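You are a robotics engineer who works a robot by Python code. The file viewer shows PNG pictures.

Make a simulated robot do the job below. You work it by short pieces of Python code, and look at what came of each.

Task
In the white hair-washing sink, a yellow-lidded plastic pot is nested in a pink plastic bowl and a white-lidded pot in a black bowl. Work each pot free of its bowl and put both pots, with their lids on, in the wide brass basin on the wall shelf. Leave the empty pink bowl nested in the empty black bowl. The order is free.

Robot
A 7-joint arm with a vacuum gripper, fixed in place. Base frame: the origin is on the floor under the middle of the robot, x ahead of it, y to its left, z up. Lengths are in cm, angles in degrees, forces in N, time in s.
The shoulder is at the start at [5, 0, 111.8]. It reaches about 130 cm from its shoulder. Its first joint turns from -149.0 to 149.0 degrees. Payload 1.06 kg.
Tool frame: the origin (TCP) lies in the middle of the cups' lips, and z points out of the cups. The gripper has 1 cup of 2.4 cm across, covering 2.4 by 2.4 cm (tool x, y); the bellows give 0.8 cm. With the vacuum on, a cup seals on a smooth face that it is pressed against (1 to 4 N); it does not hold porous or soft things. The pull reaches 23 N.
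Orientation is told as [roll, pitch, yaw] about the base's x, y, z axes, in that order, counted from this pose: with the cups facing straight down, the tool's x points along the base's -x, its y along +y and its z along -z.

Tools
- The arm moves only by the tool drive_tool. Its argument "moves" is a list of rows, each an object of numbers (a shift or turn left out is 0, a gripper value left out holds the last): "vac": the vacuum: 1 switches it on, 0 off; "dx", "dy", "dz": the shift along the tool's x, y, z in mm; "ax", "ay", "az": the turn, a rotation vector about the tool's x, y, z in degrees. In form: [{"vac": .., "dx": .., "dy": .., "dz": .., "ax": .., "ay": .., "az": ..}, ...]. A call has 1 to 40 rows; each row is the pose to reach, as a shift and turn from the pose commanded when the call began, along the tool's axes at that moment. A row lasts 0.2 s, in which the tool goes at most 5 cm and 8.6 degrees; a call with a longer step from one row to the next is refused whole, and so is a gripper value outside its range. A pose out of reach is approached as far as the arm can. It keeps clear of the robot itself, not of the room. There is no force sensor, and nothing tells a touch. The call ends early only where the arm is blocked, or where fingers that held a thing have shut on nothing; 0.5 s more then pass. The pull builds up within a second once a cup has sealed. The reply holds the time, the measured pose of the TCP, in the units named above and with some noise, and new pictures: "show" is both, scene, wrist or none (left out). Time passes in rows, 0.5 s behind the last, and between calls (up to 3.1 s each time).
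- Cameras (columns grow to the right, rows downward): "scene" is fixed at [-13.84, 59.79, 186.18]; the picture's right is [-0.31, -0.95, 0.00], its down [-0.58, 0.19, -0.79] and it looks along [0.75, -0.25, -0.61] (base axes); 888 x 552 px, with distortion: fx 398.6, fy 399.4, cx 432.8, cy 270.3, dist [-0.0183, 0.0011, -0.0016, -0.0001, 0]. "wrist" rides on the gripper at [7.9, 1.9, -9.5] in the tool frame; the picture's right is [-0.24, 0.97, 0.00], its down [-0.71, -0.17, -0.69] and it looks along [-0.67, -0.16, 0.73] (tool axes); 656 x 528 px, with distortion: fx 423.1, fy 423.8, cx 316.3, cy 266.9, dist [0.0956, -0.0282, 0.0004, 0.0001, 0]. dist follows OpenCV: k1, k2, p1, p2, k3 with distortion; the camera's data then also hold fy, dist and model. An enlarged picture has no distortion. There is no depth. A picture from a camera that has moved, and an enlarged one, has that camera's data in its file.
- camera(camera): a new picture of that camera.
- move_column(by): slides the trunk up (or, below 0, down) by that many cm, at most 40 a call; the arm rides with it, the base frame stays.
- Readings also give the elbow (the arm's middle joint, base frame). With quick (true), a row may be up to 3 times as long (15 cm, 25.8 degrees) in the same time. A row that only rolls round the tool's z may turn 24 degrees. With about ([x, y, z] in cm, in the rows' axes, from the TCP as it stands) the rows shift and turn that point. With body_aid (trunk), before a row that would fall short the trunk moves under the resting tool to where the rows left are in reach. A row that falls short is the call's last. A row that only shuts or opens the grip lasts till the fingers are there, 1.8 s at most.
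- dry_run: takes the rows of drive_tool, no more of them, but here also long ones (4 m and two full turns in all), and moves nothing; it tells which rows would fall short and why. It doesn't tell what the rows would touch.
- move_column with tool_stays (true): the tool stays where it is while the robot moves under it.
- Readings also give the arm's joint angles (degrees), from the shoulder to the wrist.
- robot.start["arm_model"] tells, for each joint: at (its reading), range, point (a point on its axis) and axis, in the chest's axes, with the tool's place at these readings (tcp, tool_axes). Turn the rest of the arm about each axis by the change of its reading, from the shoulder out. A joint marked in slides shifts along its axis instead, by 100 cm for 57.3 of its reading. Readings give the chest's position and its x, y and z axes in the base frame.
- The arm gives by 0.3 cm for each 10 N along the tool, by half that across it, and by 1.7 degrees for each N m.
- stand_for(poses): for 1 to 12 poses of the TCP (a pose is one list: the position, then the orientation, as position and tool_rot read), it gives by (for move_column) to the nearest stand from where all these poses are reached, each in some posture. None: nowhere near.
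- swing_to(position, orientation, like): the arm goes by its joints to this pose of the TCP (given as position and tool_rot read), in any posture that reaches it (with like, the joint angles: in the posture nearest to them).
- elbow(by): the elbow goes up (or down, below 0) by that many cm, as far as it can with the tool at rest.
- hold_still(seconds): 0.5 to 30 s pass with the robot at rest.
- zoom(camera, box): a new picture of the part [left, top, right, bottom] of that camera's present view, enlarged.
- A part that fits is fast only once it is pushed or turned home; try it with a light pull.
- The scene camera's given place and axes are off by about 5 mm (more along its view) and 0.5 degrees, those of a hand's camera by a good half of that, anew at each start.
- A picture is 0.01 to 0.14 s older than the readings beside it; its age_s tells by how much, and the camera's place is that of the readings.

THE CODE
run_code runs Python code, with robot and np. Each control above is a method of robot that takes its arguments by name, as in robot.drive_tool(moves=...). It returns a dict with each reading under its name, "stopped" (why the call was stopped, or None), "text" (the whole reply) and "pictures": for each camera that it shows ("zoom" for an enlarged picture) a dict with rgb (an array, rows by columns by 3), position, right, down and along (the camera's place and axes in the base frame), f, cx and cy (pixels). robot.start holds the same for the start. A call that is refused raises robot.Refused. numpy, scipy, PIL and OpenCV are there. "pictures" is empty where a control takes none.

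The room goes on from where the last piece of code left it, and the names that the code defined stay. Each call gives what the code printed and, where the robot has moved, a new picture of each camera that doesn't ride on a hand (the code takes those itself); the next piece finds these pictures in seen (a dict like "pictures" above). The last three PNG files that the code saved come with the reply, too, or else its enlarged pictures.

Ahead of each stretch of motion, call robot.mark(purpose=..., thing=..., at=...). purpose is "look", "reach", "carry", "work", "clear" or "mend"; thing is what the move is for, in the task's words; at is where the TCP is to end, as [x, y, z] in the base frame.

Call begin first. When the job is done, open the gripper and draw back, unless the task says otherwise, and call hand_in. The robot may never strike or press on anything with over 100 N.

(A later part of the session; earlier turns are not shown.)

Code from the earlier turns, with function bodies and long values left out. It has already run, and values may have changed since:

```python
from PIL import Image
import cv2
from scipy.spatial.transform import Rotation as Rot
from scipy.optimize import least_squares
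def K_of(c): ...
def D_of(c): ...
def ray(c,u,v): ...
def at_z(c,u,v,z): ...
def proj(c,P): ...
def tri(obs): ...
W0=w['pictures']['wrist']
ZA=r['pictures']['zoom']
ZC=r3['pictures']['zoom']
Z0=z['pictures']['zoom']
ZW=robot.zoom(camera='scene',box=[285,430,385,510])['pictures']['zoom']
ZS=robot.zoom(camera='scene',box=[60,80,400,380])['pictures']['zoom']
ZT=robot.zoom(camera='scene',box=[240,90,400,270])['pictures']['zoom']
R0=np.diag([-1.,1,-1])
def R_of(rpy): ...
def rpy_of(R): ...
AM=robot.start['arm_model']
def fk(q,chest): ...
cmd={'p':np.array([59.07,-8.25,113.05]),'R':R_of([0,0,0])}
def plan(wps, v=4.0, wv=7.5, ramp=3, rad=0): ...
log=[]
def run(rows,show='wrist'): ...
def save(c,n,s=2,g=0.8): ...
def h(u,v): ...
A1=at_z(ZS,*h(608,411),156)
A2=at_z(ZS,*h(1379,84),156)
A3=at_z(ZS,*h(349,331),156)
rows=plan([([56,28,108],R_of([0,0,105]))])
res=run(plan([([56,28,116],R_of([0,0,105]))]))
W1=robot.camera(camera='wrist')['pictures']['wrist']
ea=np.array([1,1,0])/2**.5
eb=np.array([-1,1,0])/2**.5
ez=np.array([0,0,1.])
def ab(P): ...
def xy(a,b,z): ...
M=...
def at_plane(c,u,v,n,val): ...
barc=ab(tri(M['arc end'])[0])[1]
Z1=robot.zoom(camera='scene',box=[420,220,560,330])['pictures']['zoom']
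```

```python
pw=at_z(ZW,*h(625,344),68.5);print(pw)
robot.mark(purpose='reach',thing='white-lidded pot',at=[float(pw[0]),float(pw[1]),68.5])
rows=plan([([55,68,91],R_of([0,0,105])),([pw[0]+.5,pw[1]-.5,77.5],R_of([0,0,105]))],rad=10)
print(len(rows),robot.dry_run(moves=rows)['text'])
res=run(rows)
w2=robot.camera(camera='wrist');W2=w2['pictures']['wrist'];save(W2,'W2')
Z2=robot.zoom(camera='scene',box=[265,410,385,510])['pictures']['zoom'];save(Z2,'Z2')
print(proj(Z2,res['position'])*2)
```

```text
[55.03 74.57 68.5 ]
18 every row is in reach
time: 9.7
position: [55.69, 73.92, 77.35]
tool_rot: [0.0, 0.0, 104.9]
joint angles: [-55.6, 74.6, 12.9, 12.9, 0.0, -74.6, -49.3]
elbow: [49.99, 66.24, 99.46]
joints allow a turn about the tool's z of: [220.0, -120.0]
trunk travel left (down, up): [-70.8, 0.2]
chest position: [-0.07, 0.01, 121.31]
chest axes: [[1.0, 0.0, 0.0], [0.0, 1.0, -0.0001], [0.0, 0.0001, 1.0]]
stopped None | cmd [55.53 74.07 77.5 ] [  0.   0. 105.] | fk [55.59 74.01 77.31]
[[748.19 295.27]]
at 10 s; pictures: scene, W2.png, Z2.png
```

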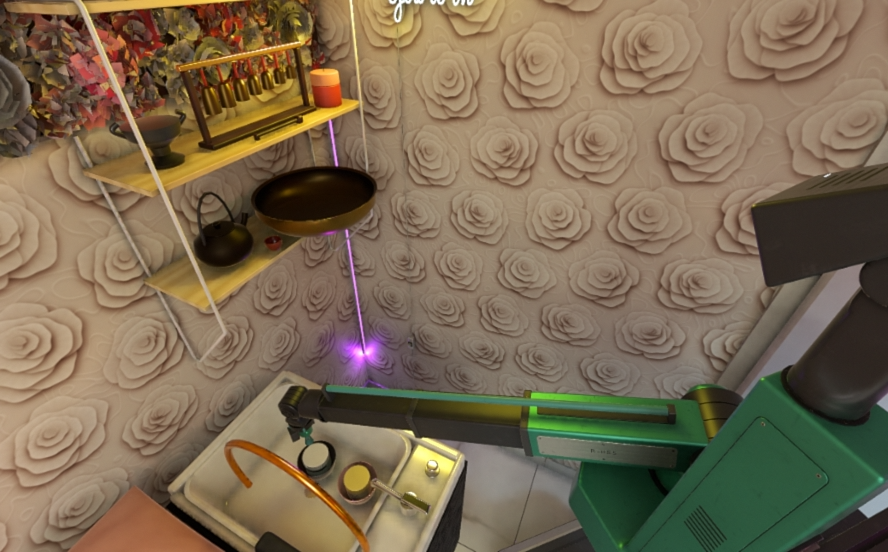

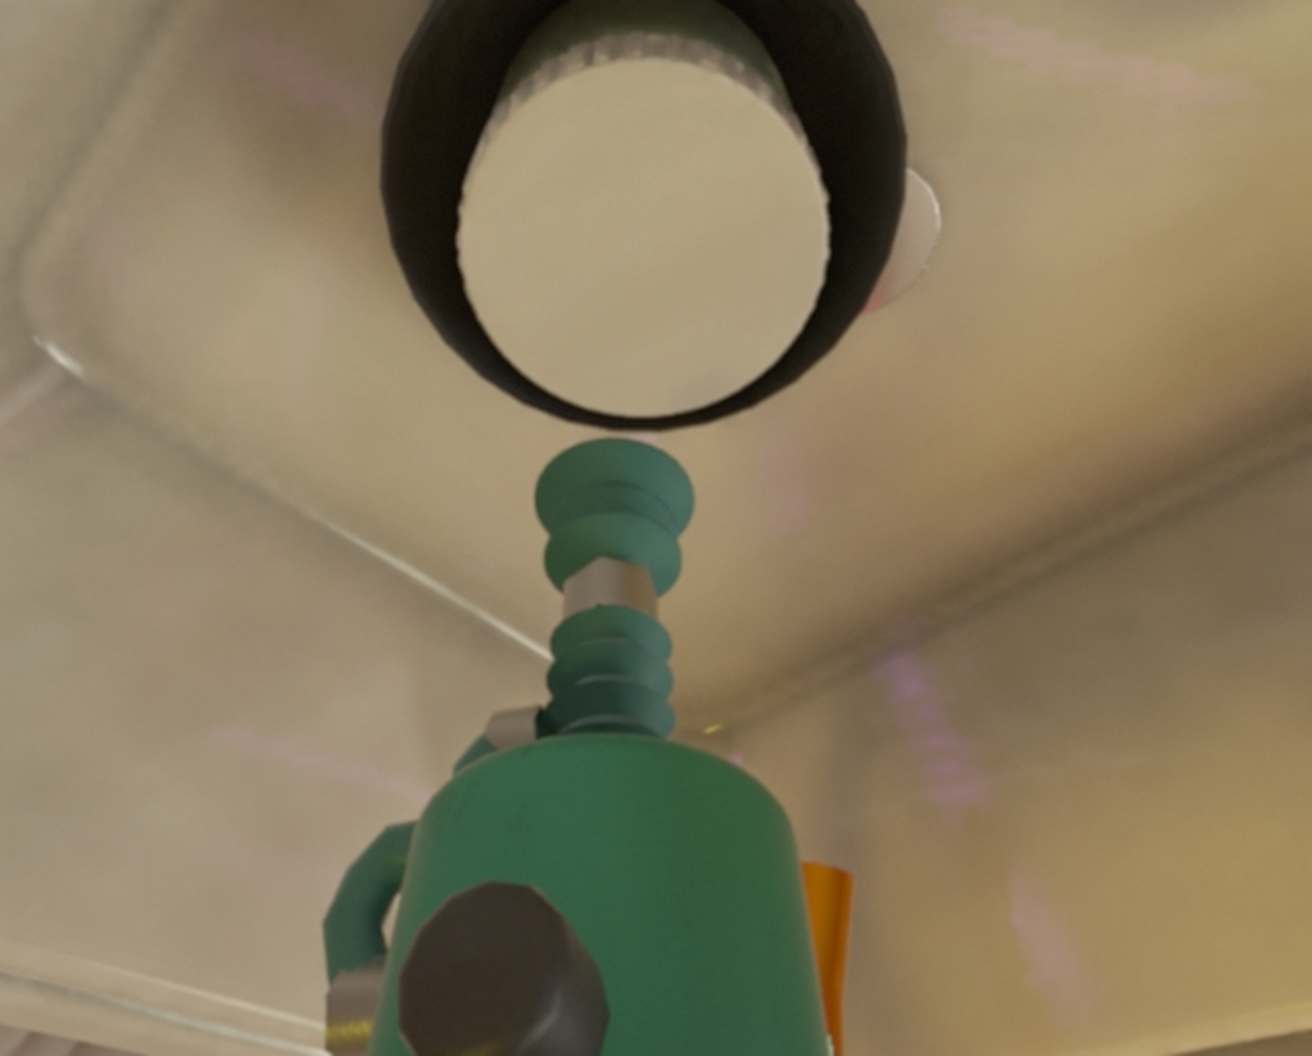

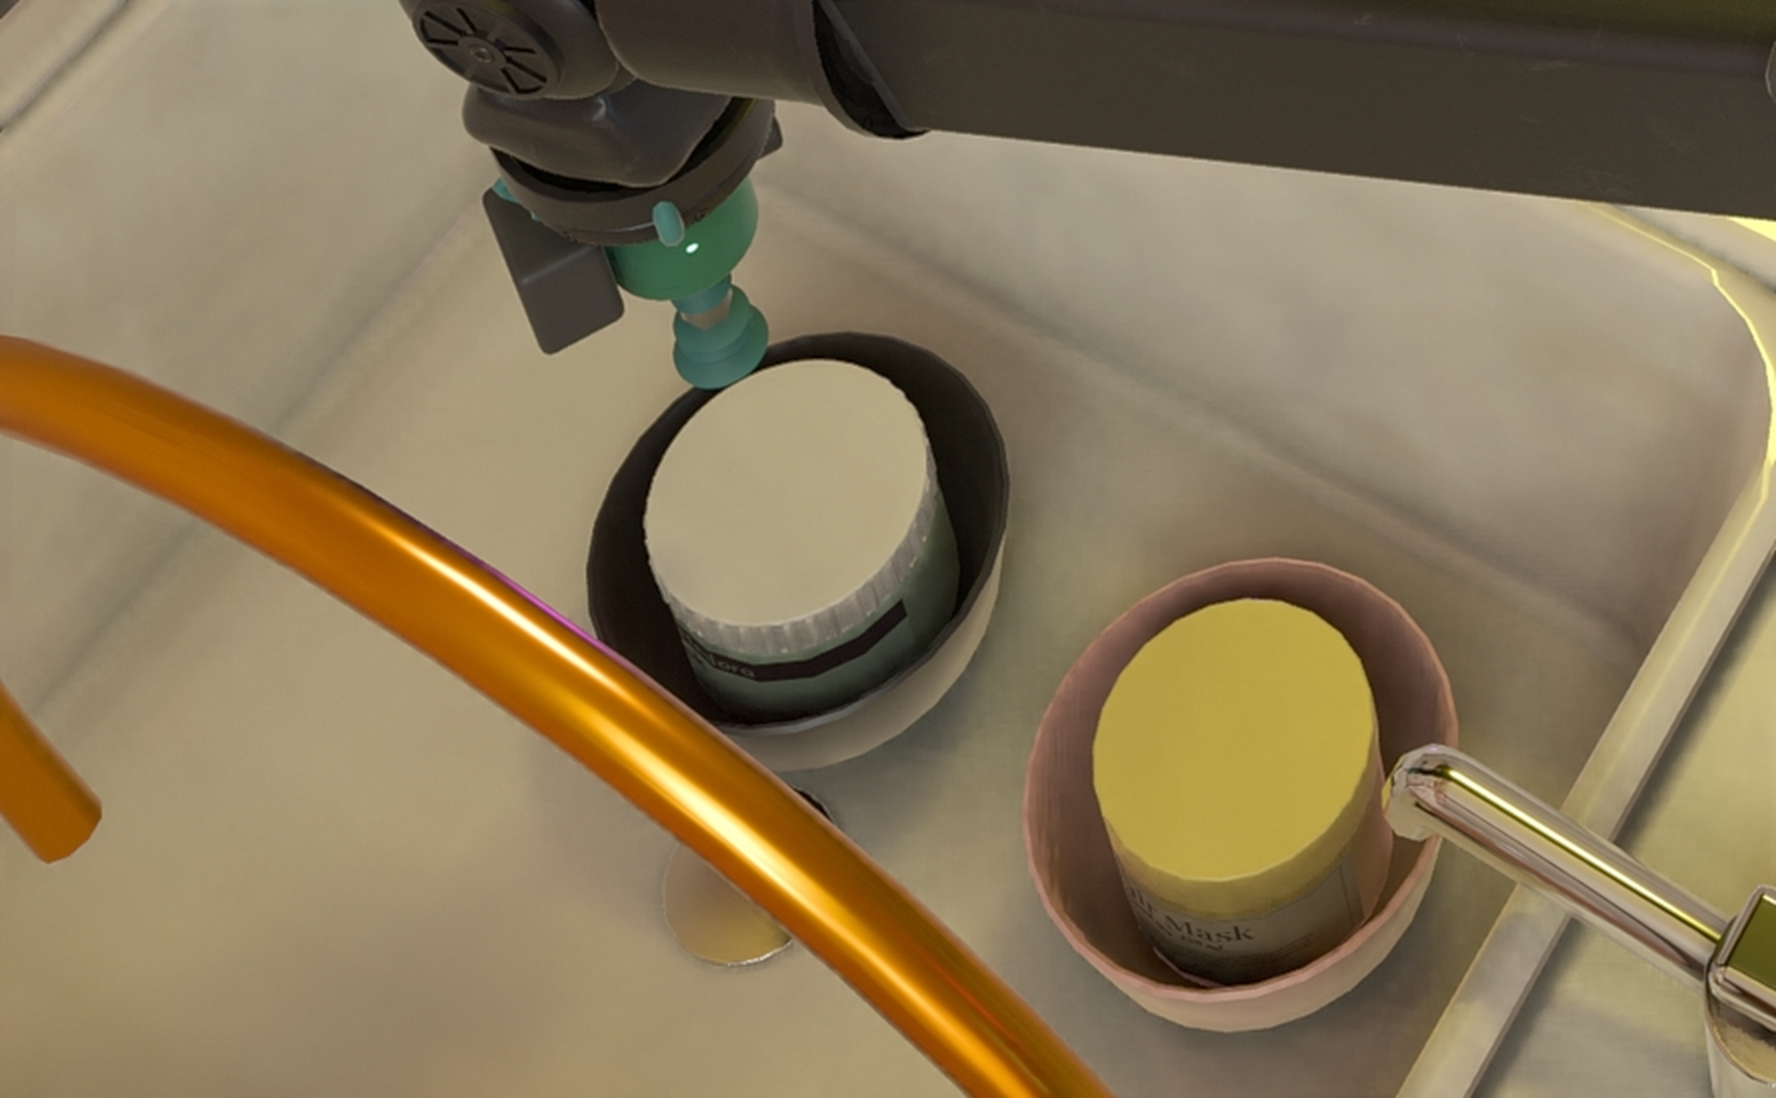

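```python
from scipy.ndimage import map_coordinates, gaussian_filter
def is_scene(c): return abs(c['position'][2]-186.18)<0.01 and abs(c['position'][0]+13.84)<0.01
def adj(c,x=None):
    if x is None: x=CAL
    y=x[:6] if is_scene(c) else x[6:12]
    B=np.stack([c['right'],c['down'],c['along']],1)
    B2=B@Rot.from_rotvec(y[3:],degrees=True).as_matrix()
    d=dict(c);d['position']=np.array(c['position'])+B@y[:3];d['right'],d['down'],d['along']=B2.T
    return d
def rays(c,uv):
    p=cv2.undistortPoints(np.array(uv,float).reshape(-1,1,2),K_of(c),D_of(c))[:,0]
    d=p[:,:1]*c['right']+p[:,1:]*c['down']+c['along']
    return d/np.linalg.norm(d,axis=1,keepdims=True)
def circ_res(c,uv,C):
    t=np.linspace(0,2*np.pi,241)
    pp=proj(c,np.stack([C[0]+C[3]*np.cos(t),C[1]+C[3]*np.sin(t),C[2]+0*t],1))
    uv=np.array(uv,float);mid=(pp[1:]+pp[:-1])/2;tg=np.diff(pp,axis=0);tg/=np.linalg.norm(tg,axis=1,keepdims=True)
    i=np.argmin(((uv[:,None]-mid[None])**2).sum(2),1);e=uv-mid[i]
    return e[:,0]*tg[i,1]-e[:,1]*tg[i,0]
def H(l): return [h(*p) for p in l]
known=[(Z0,(326,385),[59.1,-8.27,113.05],1.5),(Z1,h(608,879),[56.1,27.99,115.76],1.5),(Z2,h(721,343),[55.63,73.97,77.33],1.5)]
PT={k:v for k,v in M.items() if k not in('drain','arc end','sink c far')}
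PT['floor corner']=[(ZC,592,81),(W1,*h(31,23)),(W0,567,145)]
PT['light']=[(ZS,*h(1383,992)),(W0,596,187)]
CI={'white':([55,74.5,68.5,3.9],[(Z2,H([(645,520),(667,447),(730,384),(812,359),(890,382),(926,450),(908,530),(850,593),(755,625),(680,598)]),1),
   (W2,H([(458,235),(490,130),(560,73),(640,57),(730,76),(797,138),(829,235),(795,338),(725,397),(643,416),(560,397),(492,340)]),1.5)]),
 'yellow':([44.5,63.9,68.5,3.7],[(Z2,H([(1094,765),(1113,690),(1175,622),(1250,599),(1320,615),(1373,700),(1350,790),(1290,857),(1210,879),(1130,850)]),1),
   (W1,H([(714,459),(759,422),(804,457),(759,496)]),1)])}
WT=dict(W2);Rw=R_of(w2['tool_rot']);WT['position']=(R0@Rw.T)@(W2['position']-np.array(w2['position']))
for k in('right','down','along'):WT[k]=(R0@Rw.T)@W2[k]
print(WT['position'])
cupuv=H([(535,497),(694,497),(614,438),(560,454),(670,455),(546,527),(683,527)])
def ba(verbose=True):
    global CAL,RES
    pk=list(PT);ck=list(CI)
    x0=np.r_[np.zeros(12),1.2,np.concatenate([tri(PT[k])[0] for k in pk]),np.concatenate([CI[k][0] for k in ck])]
    def f(x,parts=False):
        o={'prior':x[:12]/np.array([.4,.4,.7,.4,.4,.4,.25,.25,.35,.25,.25,.25]),'cupr':[(x[12]-1.2)/.02]}
        o['known']=np.concatenate([(proj(adj(c,x),P)[0]-uv)/s for c,uv,P,s in known])
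        o['cup']=circ_res(adj(WT,x),cupuv,[0,0,0,x[12]])/1.0
        i=13
        for k in pk:
            o[k]=np.concatenate([(proj(adj(c,x),x[i:i+3])[0]-[u,v])/(1.0*(c['f']/420)**.7) for c,u,v in PT[k]]);i+=3
        for k in ck:
            o['c_'+k]=np.concatenate([circ_res(adj(c,x),uv,x[i:i+4])/s for c,uv,s in CI[k][1]]);i+=4
        return o if parts else np.concatenate(list(o.values()))
    s=least_squares(f,x0,loss='soft_l1');x=s.x;CAL=x[:12];o=f(x,True)
    sd=np.sqrt(np.diag(np.linalg.pinv(s.jac.T@s.jac)))
    print('cal',x[:13],'known',o['known'],'cup',o['cup']);i=13;RES={}
    for k in pk:
        RES[k]=x[i:i+3]
        if verbose:print(k,x[i:i+3],ab(x[i:i+3]),'sd',sd[i:i+3],'res %.1f'%np.abs(o[k]).max())
        i+=3
    for k in ck: RES['c_'+k]=x[i:i+4];print('circle',k,x[i:i+4],ab(x[i:i+3]),'sd',sd[i:i+4],'res %.1f'%np.abs(o['c_'+k]).max());i+=4
ba()
```

```text
Traceback (most recent call last):
  File "code9", line 30, in <module>
    WT=dict(W2);Rw=R_of(w2['tool_rot']);WT['position']=(R0@Rw.T)@(W2['position']-np.array(w2['position']))
                        ~~^^^^^^^^^^^^
KeyError: 'tool_rot'
at 10 s; pictures: none, as the robot has not moved
```

```python
print(w2.keys())
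rr=log[-1];WT=dict(rr['pictures']['wrist']);Rw=R_of(rr['tool_rot']);WT['position']=(R0@Rw.T)@(WT['position']-np.array(rr['position']))
for k in('right','down','along'):WT[k]=(R0@Rw.T)@WT[k]
print(WT['position'],W2['position'],rr['pictures']['wrist']['position'])
cupuv=H([(535,497),(694,497),(614,438),(560,454),(670,455),(546,527),(683,527)])
def ba(verbose=True):
    global CAL,RES
    pk=list(PT);ck=list(CI)
    x0=np.r_[np.zeros(12),1.2,np.concatenate([tri(PT[k])[0] for k in pk]),np.concatenate([CI[k][0] for k in ck])]
    def f(x,parts=False):
        o={'prior':x[:12]/np.array([.4,.4,.7,.4,.4,.4,.25,.25,.35,.25,.25,.25]),'cupr':[(x[12]-1.2)/.02]}
        o['known']=np.concatenate([(proj(adj(c,x),P)[0]-uv)/s for c,uv,P,s in known])
        o['cup']=circ_res(adj(WT,x),cupuv,[0,0,0,x[12]])/1.0
        i=13
        for k in pk:
            o[k]=np.concatenate([(proj(adj(c,x),x[i:i+3])[0]-[u,v])/(1.0*(c['f']/420)**.7) for c,u,v in PT[k]]);i+=3
        for k in ck:
            o['c_'+k]=np.concatenate([circ_res(adj(c,x),uv,x[i:i+4])/s for c,uv,s in CI[k][1]]);i+=4
        return o if parts else np.concatenate(list(o.values()))
    s=least_squares(f,x0,loss='soft_l1');x=s.x;CAL=x[:12];o=f(x,True)
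    sd=np.sqrt(np.diag(np.linalg.pinv(s.jac.T@s.jac)))
    print('cal',x[:13],'known',o['known'],'cup',o['cup']);i=13;RES={}
    for k in pk:
        RES[k]=x[i:i+3]
        if verbose:print(k,x[i:i+3],ab(x[i:i+3]),'sd',sd[i:i+3],'res %.1f'%np.abs(o[k]).max())
        i+=3
    for k in ck: RES['c_'+k]=x[i:i+4];print('circle',k,x[i:i+4],ab(x[i:i+3]),'sd',sd[i:i+4],'res %.1f'%np.abs(o['c_'+k]).max());i+=4
ba()
```

```text
dict_keys(['stopped', 'text', 'taken', 'pictures'])
[-8.01  1.95  9.42] [55.86 65.68 86.77] [55.86 65.68 86.77]
cal [ 0.18 -0.14 -0.11  0.39  0.26  0.17  0.28  0.09 -0.33  0.08 -0.03 -0.01
  1.2 ] known [-0.05 -0.08  0.1   0.06  0.33  0.05] cup [-0.16 -0.19  0.15  0.19 -0.25  0.04  0.53]
yellow [44.6  62.93 69.87] [76.04 12.96 69.87] sd [0.16 0.15 0.3 ] res 0.2
knob [36.47 42.75 80.19] [56.01  4.44 80.19] sd [0.12 0.13 0.23] res 0.5
lever end R [26.15 46.65 82.02] [51.48 14.49 82.02] sd [0.12 0.12 0.21] res 0.1
lever end L [24.65 48.21 82.16] [51.52 16.66 82.16] sd [0.12 0.14 0.21] res 0.8
spout [36.76 58.4  81.06] [67.28 15.3  81.06] sd [0.13 0.15 0.23] res 0.2
sink c near [38.05 32.55 76.75] [49.93 -3.89 76.75] sd [0.12 0.12 0.28] res 1.8
gap [44.6  46.1  76.26] [64.14  1.06 76.26] sd [0.13 0.14 0.26] res 0.2
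floor corner [126.54  49.45   7.28] [124.45 -54.51   7.28] sd [0.84 0.45 1.19] res 0.7
light [128.86  49.24  26.22] [125.94 -56.3   26.22] sd [0.79 0.46 1.  ] res 1.2
circle white [55.24 73.56 70.22  3.8 ] [91.07 12.96 70.22] sd [0.03 0.07 0.11 0.02] res 0.8
circle yellow [44.64 62.94 70.07  3.66] [76.07 12.94 70.07] sd [0.12 0.07 0.24 0.02] res 1.9
at 10 s; pictures: none, as the robot has not moved
```

```python
cmd['p']=np.array([55.63,73.97,77.33]);cmd['R']=R_of([0,0,104.93])
robot.mark(purpose='reach',thing='white-lidded pot',at=[55.24,73.56,69.75])
rows=plan([([55.24,73.56,73],cmd['R']),([55.24,73.56,69.75],cmd['R'])],v=1.6,rad=2)
rows[-2]['vac']=1
res=run(rows)
W3=robot.camera(camera='wrist')['pictures']['wrist'];save(W3,'W3')
Z3=robot.zoom(camera='scene',box=[265,410,385,510])['pictures']['zoom'];save(Z3,'Z3')
```

```text
time: 11.5
position: [55.29, 73.62, 70.19]
tool_rot: [-0.1, -0.1, 104.9]
joint angles: [-55.7, 70.3, 13.4, 13.4, 0.0, -70.2, -49.2]
elbow: [50.03, 65.65, 92.5]
joints allow a turn about the tool's z of: [220.0, -120.0]
trunk travel left (down, up): [-70.8, 0.2]
chest position: [-0.05, -0.2, 121.3]
chest axes: [[1.0, 0.0, 0.0005], [0.0, 1.0, 0.0006], [-0.0005, -0.0006, 1.0]]
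stopped None | cmd [55.24 73.56 69.75] [  0.     0.   104.93] | fk [55.24 73.54 70.05]
at 11 s; pictures: scene, W3.png, Z3.png
```

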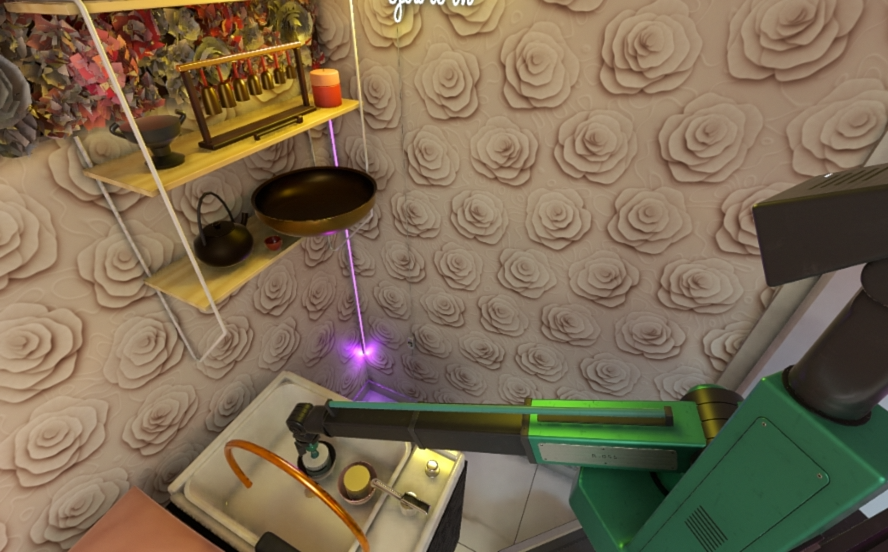

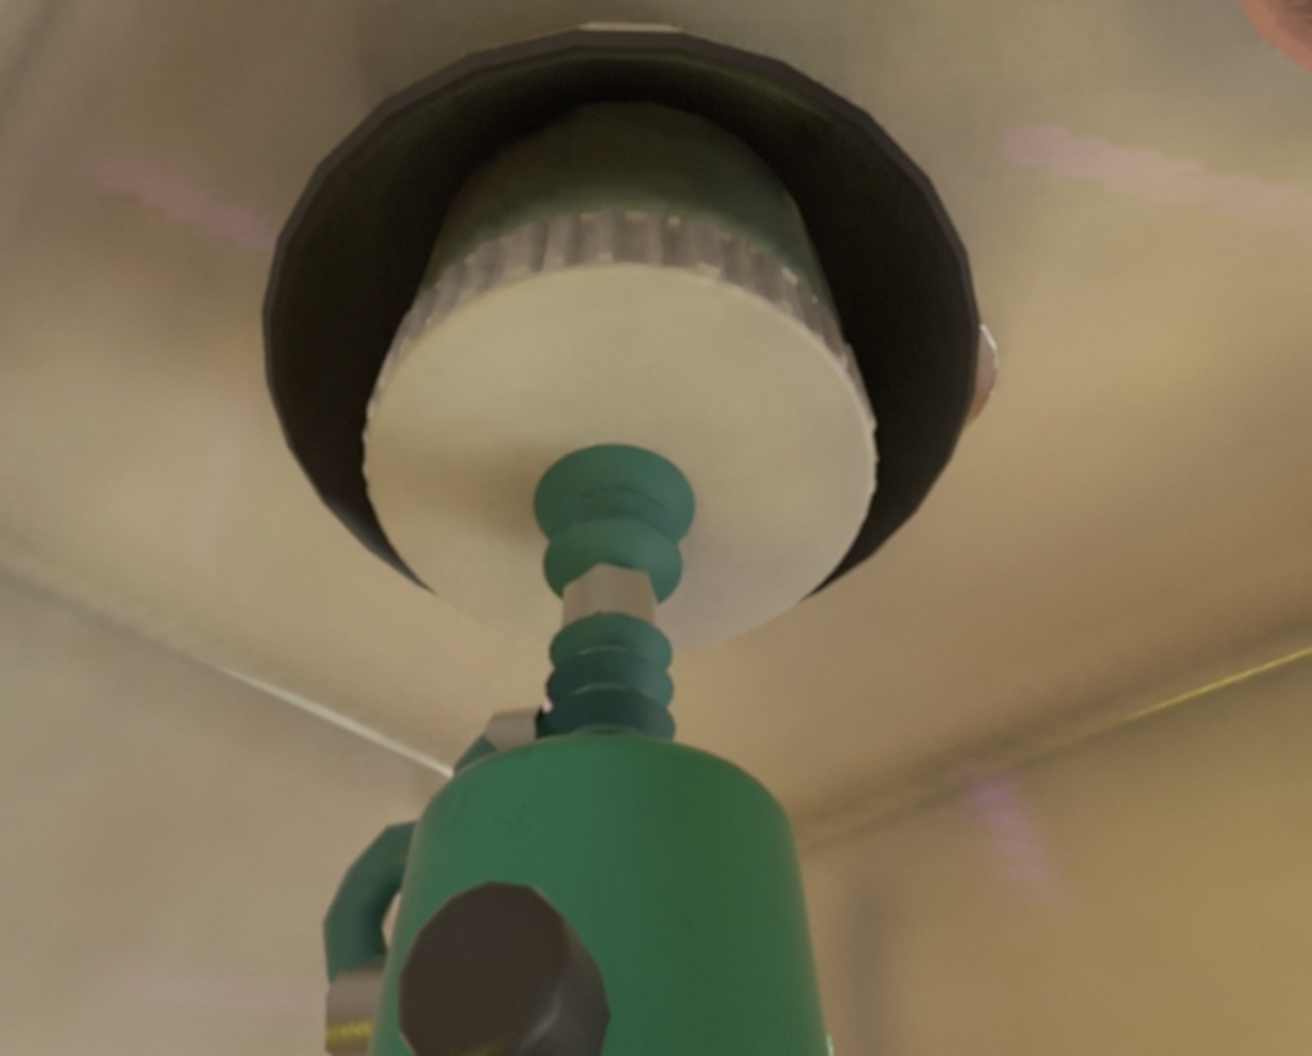

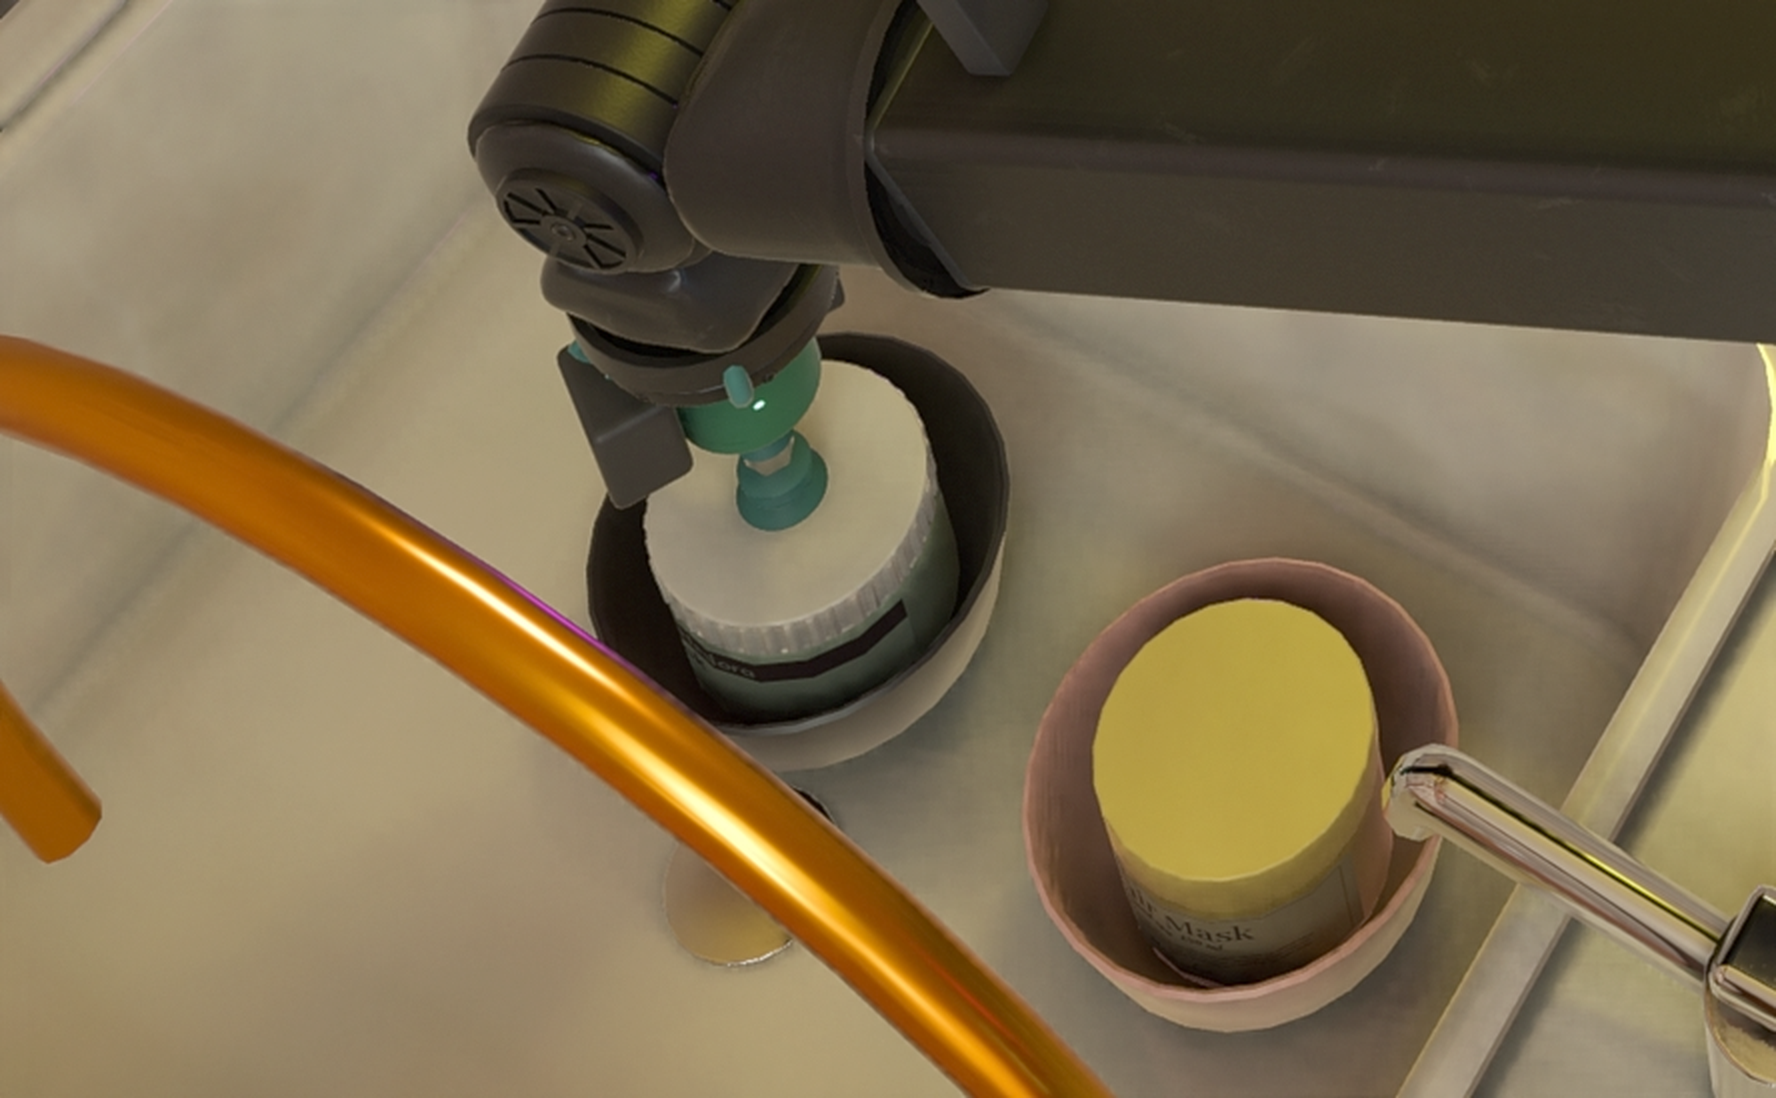

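```python
robot.mark(purpose='work',thing='white-lidded pot',at=[55.24,73.56,73])
rows=[dict(vac=1)]+plan([([55.24,73.56,73],cmd['R'])],v=1.0)
res=run(rows)
W4=robot.camera(camera='wrist')['pictures']['wrist'];save(W4,'W4')
Z4=robot.zoom(camera='scene',box=[265,410,385,510])['pictures']['zoom'];save(Z4,'Z4')
```

```text
time: 13.2
position: [55.15, 73.6, 73.12]
tool_rot: [0.0, 0.0, 104.9]
joint angles: [-55.7, 72.0, 13.1, 13.1, 0.0, -71.9, -49.2]
elbow: [49.84, 65.77, 95.46]
joints allow a turn about the tool's z of: [220.0, -120.0]
trunk travel left (down, up): [-70.8, 0.2]
chest position: [0.15, -0.06, 121.32]
chest axes: [[1.0, 0.0, 0.0], [0.0, 1.0, -0.0001], [0.0, 0.0001, 1.0]]
stopped None | cmd [55.24 73.56 73.  ] [  0.     0.   104.93] | fk [55.39 73.61 73.06]
at 13 s; pictures: scene, W4.png, Z4.png
```

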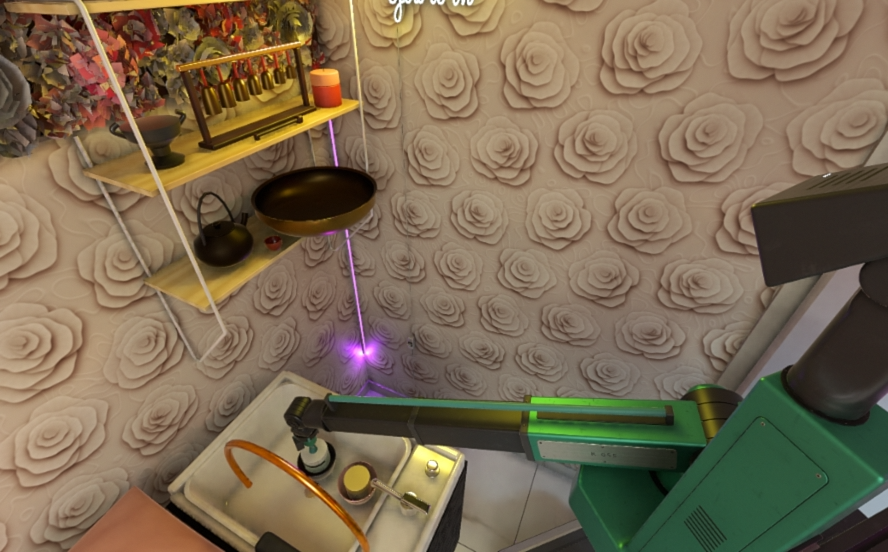

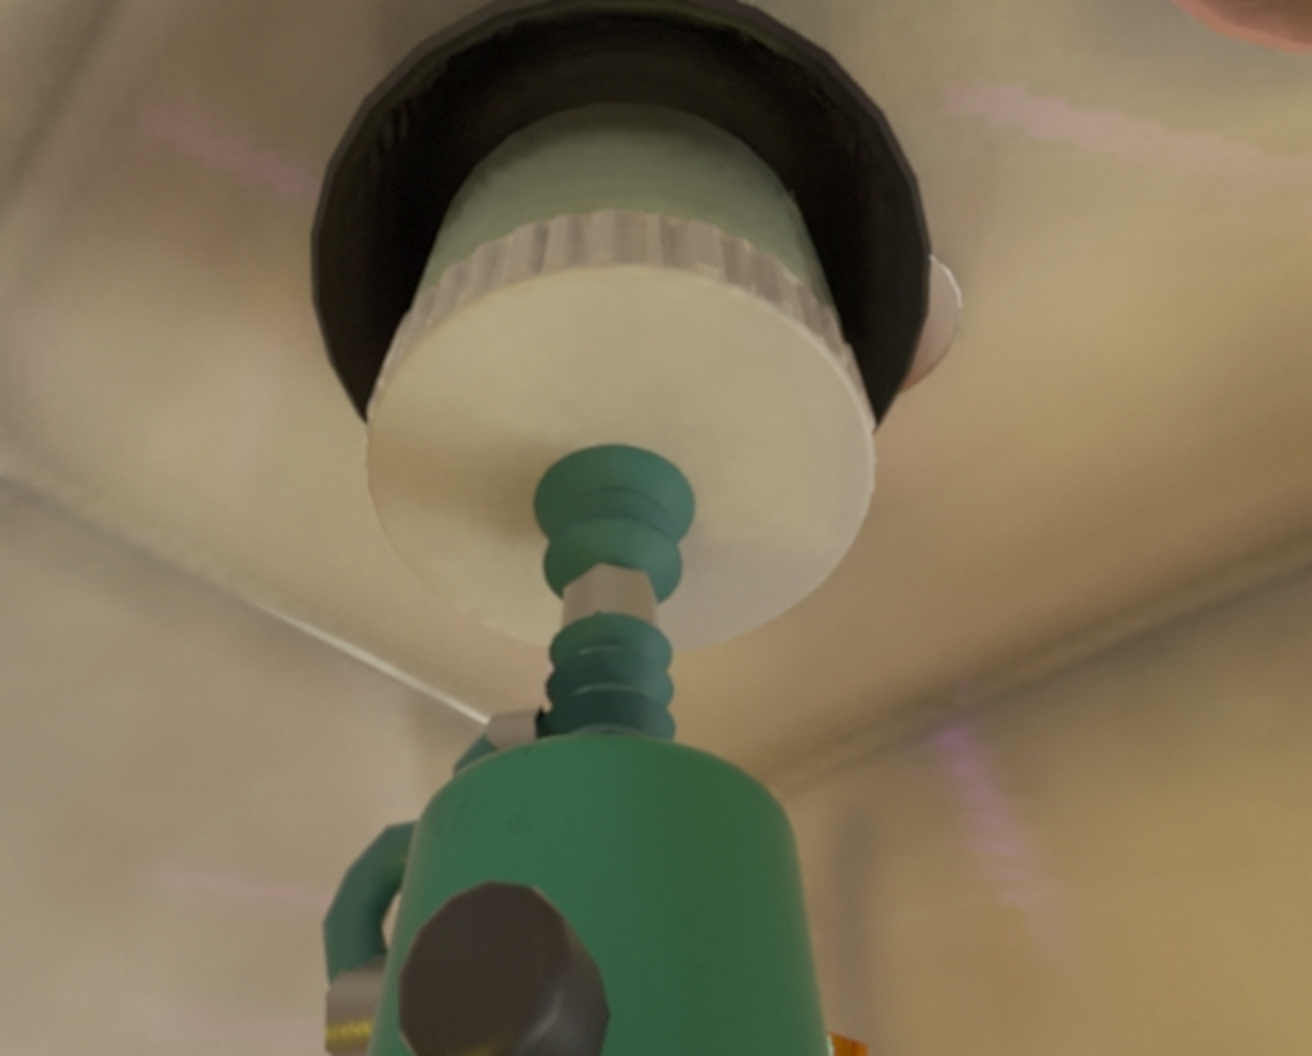

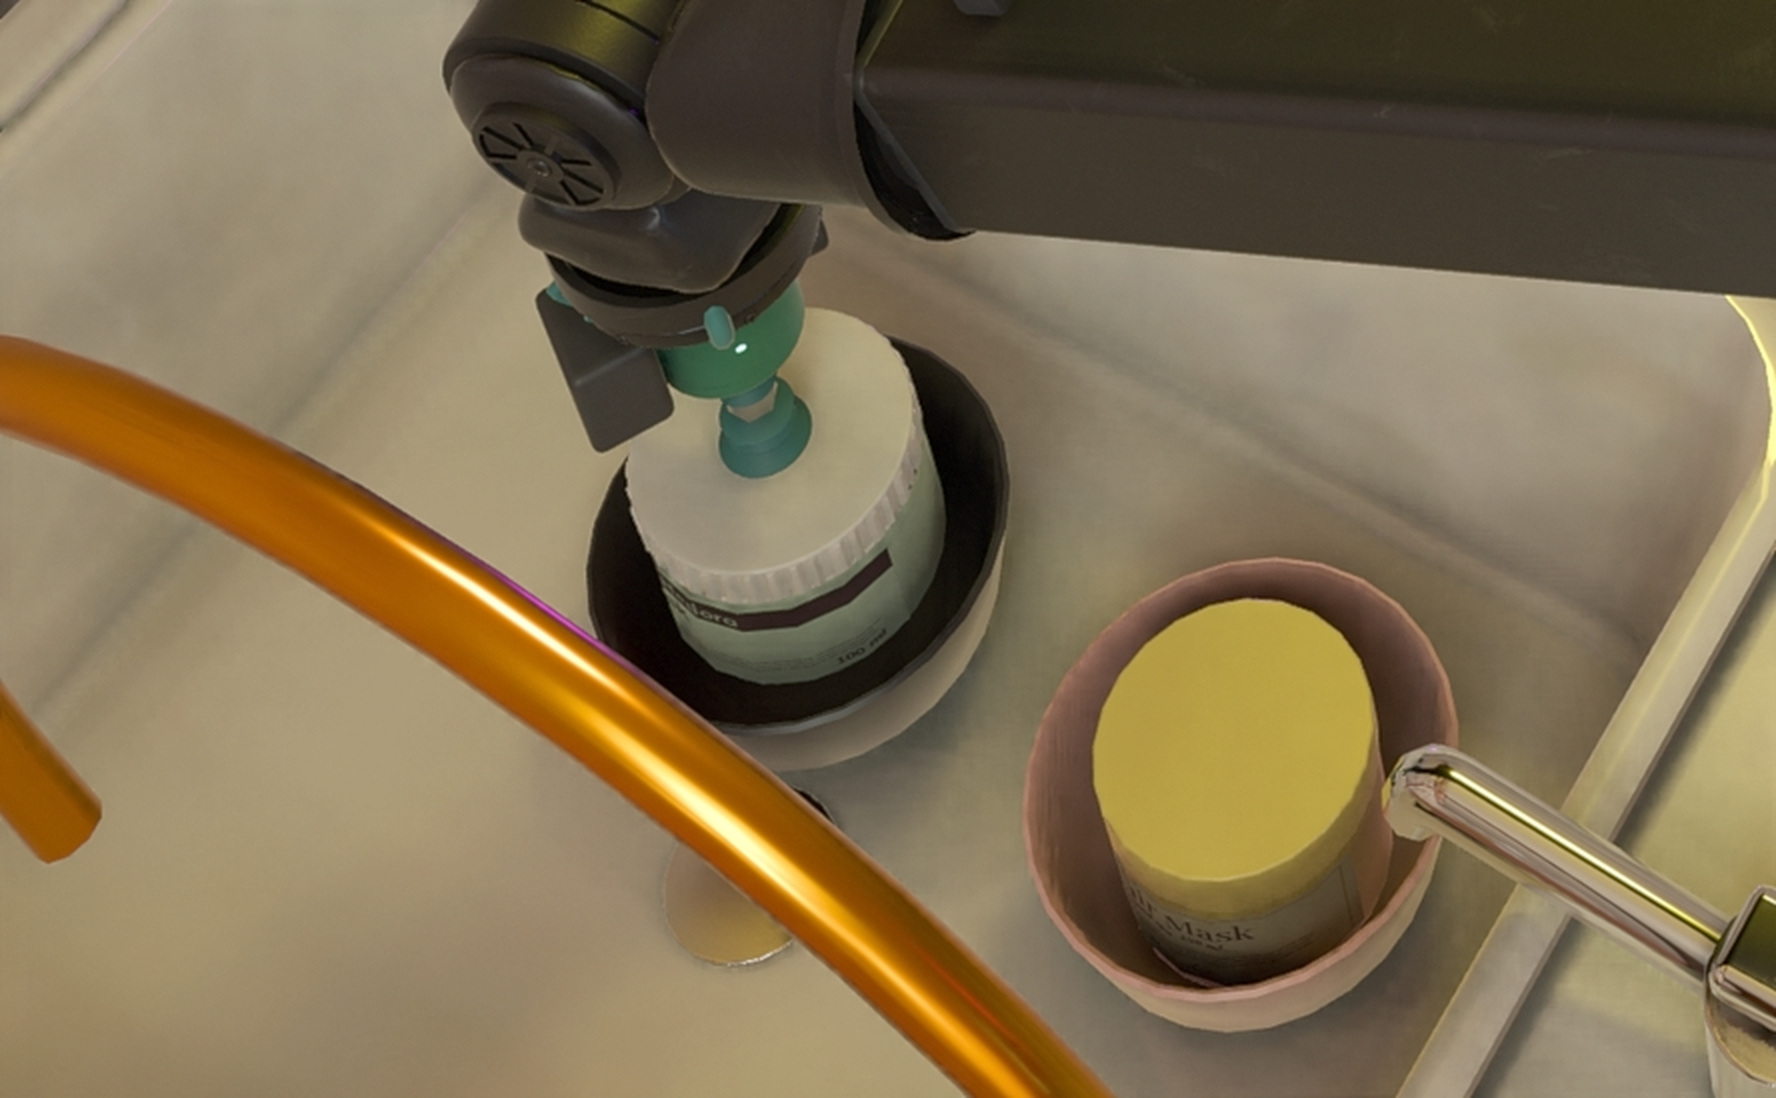

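```python
known.append((Z3,h(783,481),[55.26,73.58,70.16],1.5));known.append((Z4,h(765,427),[55.25,73.6,73.12],1.5))
CI['white'][1].append((W3,H([(365,455),(400,355),(500,289),(625,263),(740,287),(830,350),(876,460),(830,578),(415,575)]),2))
CI['black']=([55.2,73.6,67,5.8],[(Z2,H([(587,570),(600,510),(660,420),(740,358),(845,332),(930,350),(985,400),(1010,480)]),1),
 (W2,H([(381,180),(398,65),(415,295),(520,397),(645,432),(770,402),(870,300),(907,150),(885,50)]),1.5),
 (W3,H([(262,320),(320,165),(470,55),(630,29),(780,62),(930,180),(980,340),(920,510),(325,500)]),2)])
CI['pink']=([44.6,62.9,67,5.8],[(Z2,H([(1024,810),(1040,725),(1110,630),(1190,578),(1275,558),(1360,578),(1425,635),(1458,725),(1400,890),(1310,975),(1210,1001),(1120,975),(1060,920)]),1.5),
 (W1,H([(692,445),(825,440),(758,391),(806,474),(710,477)]),1)])
ba(False)
def fitc(obs,x0,fix={}):
    free=[i for i in range(4) if i not in fix]
    def full(y):
        x=np.array(x0,float);x[free]=y
        for i,v in fix.items():x[i]=v
        return x
    s=least_squares(lambda y:np.concatenate([circ_res(adj(c),uv,full(y)) for c,uv in obs]),np.array(x0,float)[free])
    return full(s.x),np.abs(s.fun).max()
print('pot bottom',fitc([(Z4,H([(690,645),(730,674),(780,684),(840,670),(900,625),(935,565),(945,520)])),(W4,H([(470,178),(540,122),(630,102),(720,125),(790,190)]))],[55.25,73.6,67,3.7]))
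basS=H([(466,665),(490,610),(560,552),(700,497),(870,467),(1000,467),(1120,487),(1200,530),(1240,600),(1225,655),(1150,710),(1050,755),(950,785),(850,801),(700,800),(580,778),(500,735)])
for zz in (132,134,136,138,140):
    c,e=fitc([(ZT,basS)],[85,59,zz,16],{2:zz});print('basin',c,ab(c[:3]),e)
zs=adj(ZS)
for wall in (124,126,128):
    U=at_plane(zs,*h(349,331),ea,wall);L=at_plane(zs,*h(580,733),ea,wall)
    print(wall,'upper',ab(U),ab(at_z(zs,*h(608,411),U[2])),ab(at_z(zs,*h(1379,84),U[2])),'lower',ab(L),ab(at_z(zs,*h(803,830),L[2])))
    F=at_plane(zs,*h(785,1025),ea,wall-.5);print('  frame',ab(F),ab(at_z(zs,*h(880,920),F[2])), 'cup',ab(at_z(zs,*h(1058,612),L[2])))
```

```text
cal [ 0.29 -0.07 -0.1   0.42  0.2   0.17  0.28  0.04 -0.52 -0.16  0.05  0.02
  1.21] known [ 0.24 -0.16  0.06 -0.12  0.41 -0.09  1.16  2.41  0.44  2.09] cup [-0.11 -0.48 -0.11  0.06 -0.56  0.08  0.27]
circle white [55.18 73.55 70.31  3.79] [91.02 12.99 70.31] sd [0.03 0.06 0.09 0.02] res 2.5
circle yellow [44.52 62.94 70.32  3.65] [75.98 13.02 70.32] sd [0.13 0.06 0.25 0.02] res 1.8
circle black [55.15 73.54 68.37  5.72] [91.   13.01 68.37] sd [0.03 0.07 0.11 0.04] res 1.8
circle pink [44.46 62.92 68.47  5.7 ] [75.93 13.05 68.47] sd [0.14 0.06 0.28 0.03] res 3.5
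pot bottom (array([55.08, 73.54, 67.21,  3.79]), np.float64(0.7828618820288339))
basin [-359.86   99.33  132.    462.17] [-184.22  324.7   132.  ] 85.29919838582693
basin [ 99.07  58.03 134.    18.14] [111.09 -29.02 134.  ] 3.071125768800533
basin [ 94.74  58.09 136.    17.45] [108.07 -25.92 136.  ] 3.0711257451967775
basin [ 90.42  58.15 138.    16.76] [105.05 -22.82 138.  ] 3.071125858442917
basin [ 86.1   58.2  140.    16.06] [102.04 -19.73 140.  ] 3.0711257437393007
124 upper [124.    17.98 155.93] [102.99  17.95 155.93] [103.29 -46.12 155.93] lower [124.    17.88 128.92] [103.51  17.84 128.92]
  frame [123.5   15.73  98.55] [126.02   4.55  98.55] cup [106.78  -6.04 128.92]
126 upper [126.    17.24 155.27] [104.54  17.21 155.27] [104.84 -48.25 155.27] lower [126.    17.14 127.67] [105.06  17.09 127.67]
  frame [125.5   14.93  96.63] [128.07   3.51  96.63] cup [108.4   -7.31 127.67]
128 upper [128.    16.5  154.61] [106.08  16.47 154.61] [106.39 -50.39 154.61] lower [128.    16.4  126.42] [106.61  16.35 126.42]
  frame [127.5   14.14  94.71] [130.13   2.47  94.71] cup [110.03  -8.57 126.42]
at 13 s; pictures: none, as the robot has not moved
```

```python
def Rt(yaw,tilt,az):
    ax=np.array([np.sin(np.radians(az)),-np.cos(np.radians(az)),0])
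    return Rot.from_rotvec(ax*tilt,degrees=True).as_matrix()@R_of([0,0,yaw])
Rc=Rt(48,12,36);print(Rc[:,2],rpy_of(Rc))
robot.mark(purpose='carry',thing='white-lidded pot',at=[float(v) for v in xy(102,-28,135)])
rows=plan([([55.24,73.56,84],cmd['R']),(xy(79,-17,124),Rc)],rad=7)
d=robot.dry_run(moves=rows)['text'];print(len(rows),d)
if 'every row' in d:
    res=run(rows)
    W5=robot.camera(camera='wrist')['pictures']['wrist'];save(W5,'W5')
    Z5=robot.zoom(camera='scene',box=[240,150,460,320])['pictures']['zoom'];save(Z5,'Z5')
```

```text
[ 0.17  0.12 -0.98] [ -2.53 -11.73  48.26]
19 every row is in reach
time: 17.3
position: [67.81, 44.01, 124.06]
tool_rot: [-2.3, -11.7, 48.2]
joint angles: [-34.9, 106.6, 8.0, 8.0, 0.5, -94.6, -13.0]
elbow: [56.82, 35.99, 139.86]
joints allow a turn about the tool's z of: [180.0, -160.0]
trunk travel left (down, up): [-70.8, 0.2]
chest position: [0.16, -0.08, 121.32]
chest axes: [[1.0, 0.0, -0.0001], [0.0, 1.0, 0.0], [0.0001, 0.0, 1.0]]
stopped None | cmd [ 67.88  43.84 124.  ] [ -2.53 -11.73  48.26] | fk [ 68.03  43.99 124.14]
at 17 s; pictures: scene, W5.png, Z5.png
```

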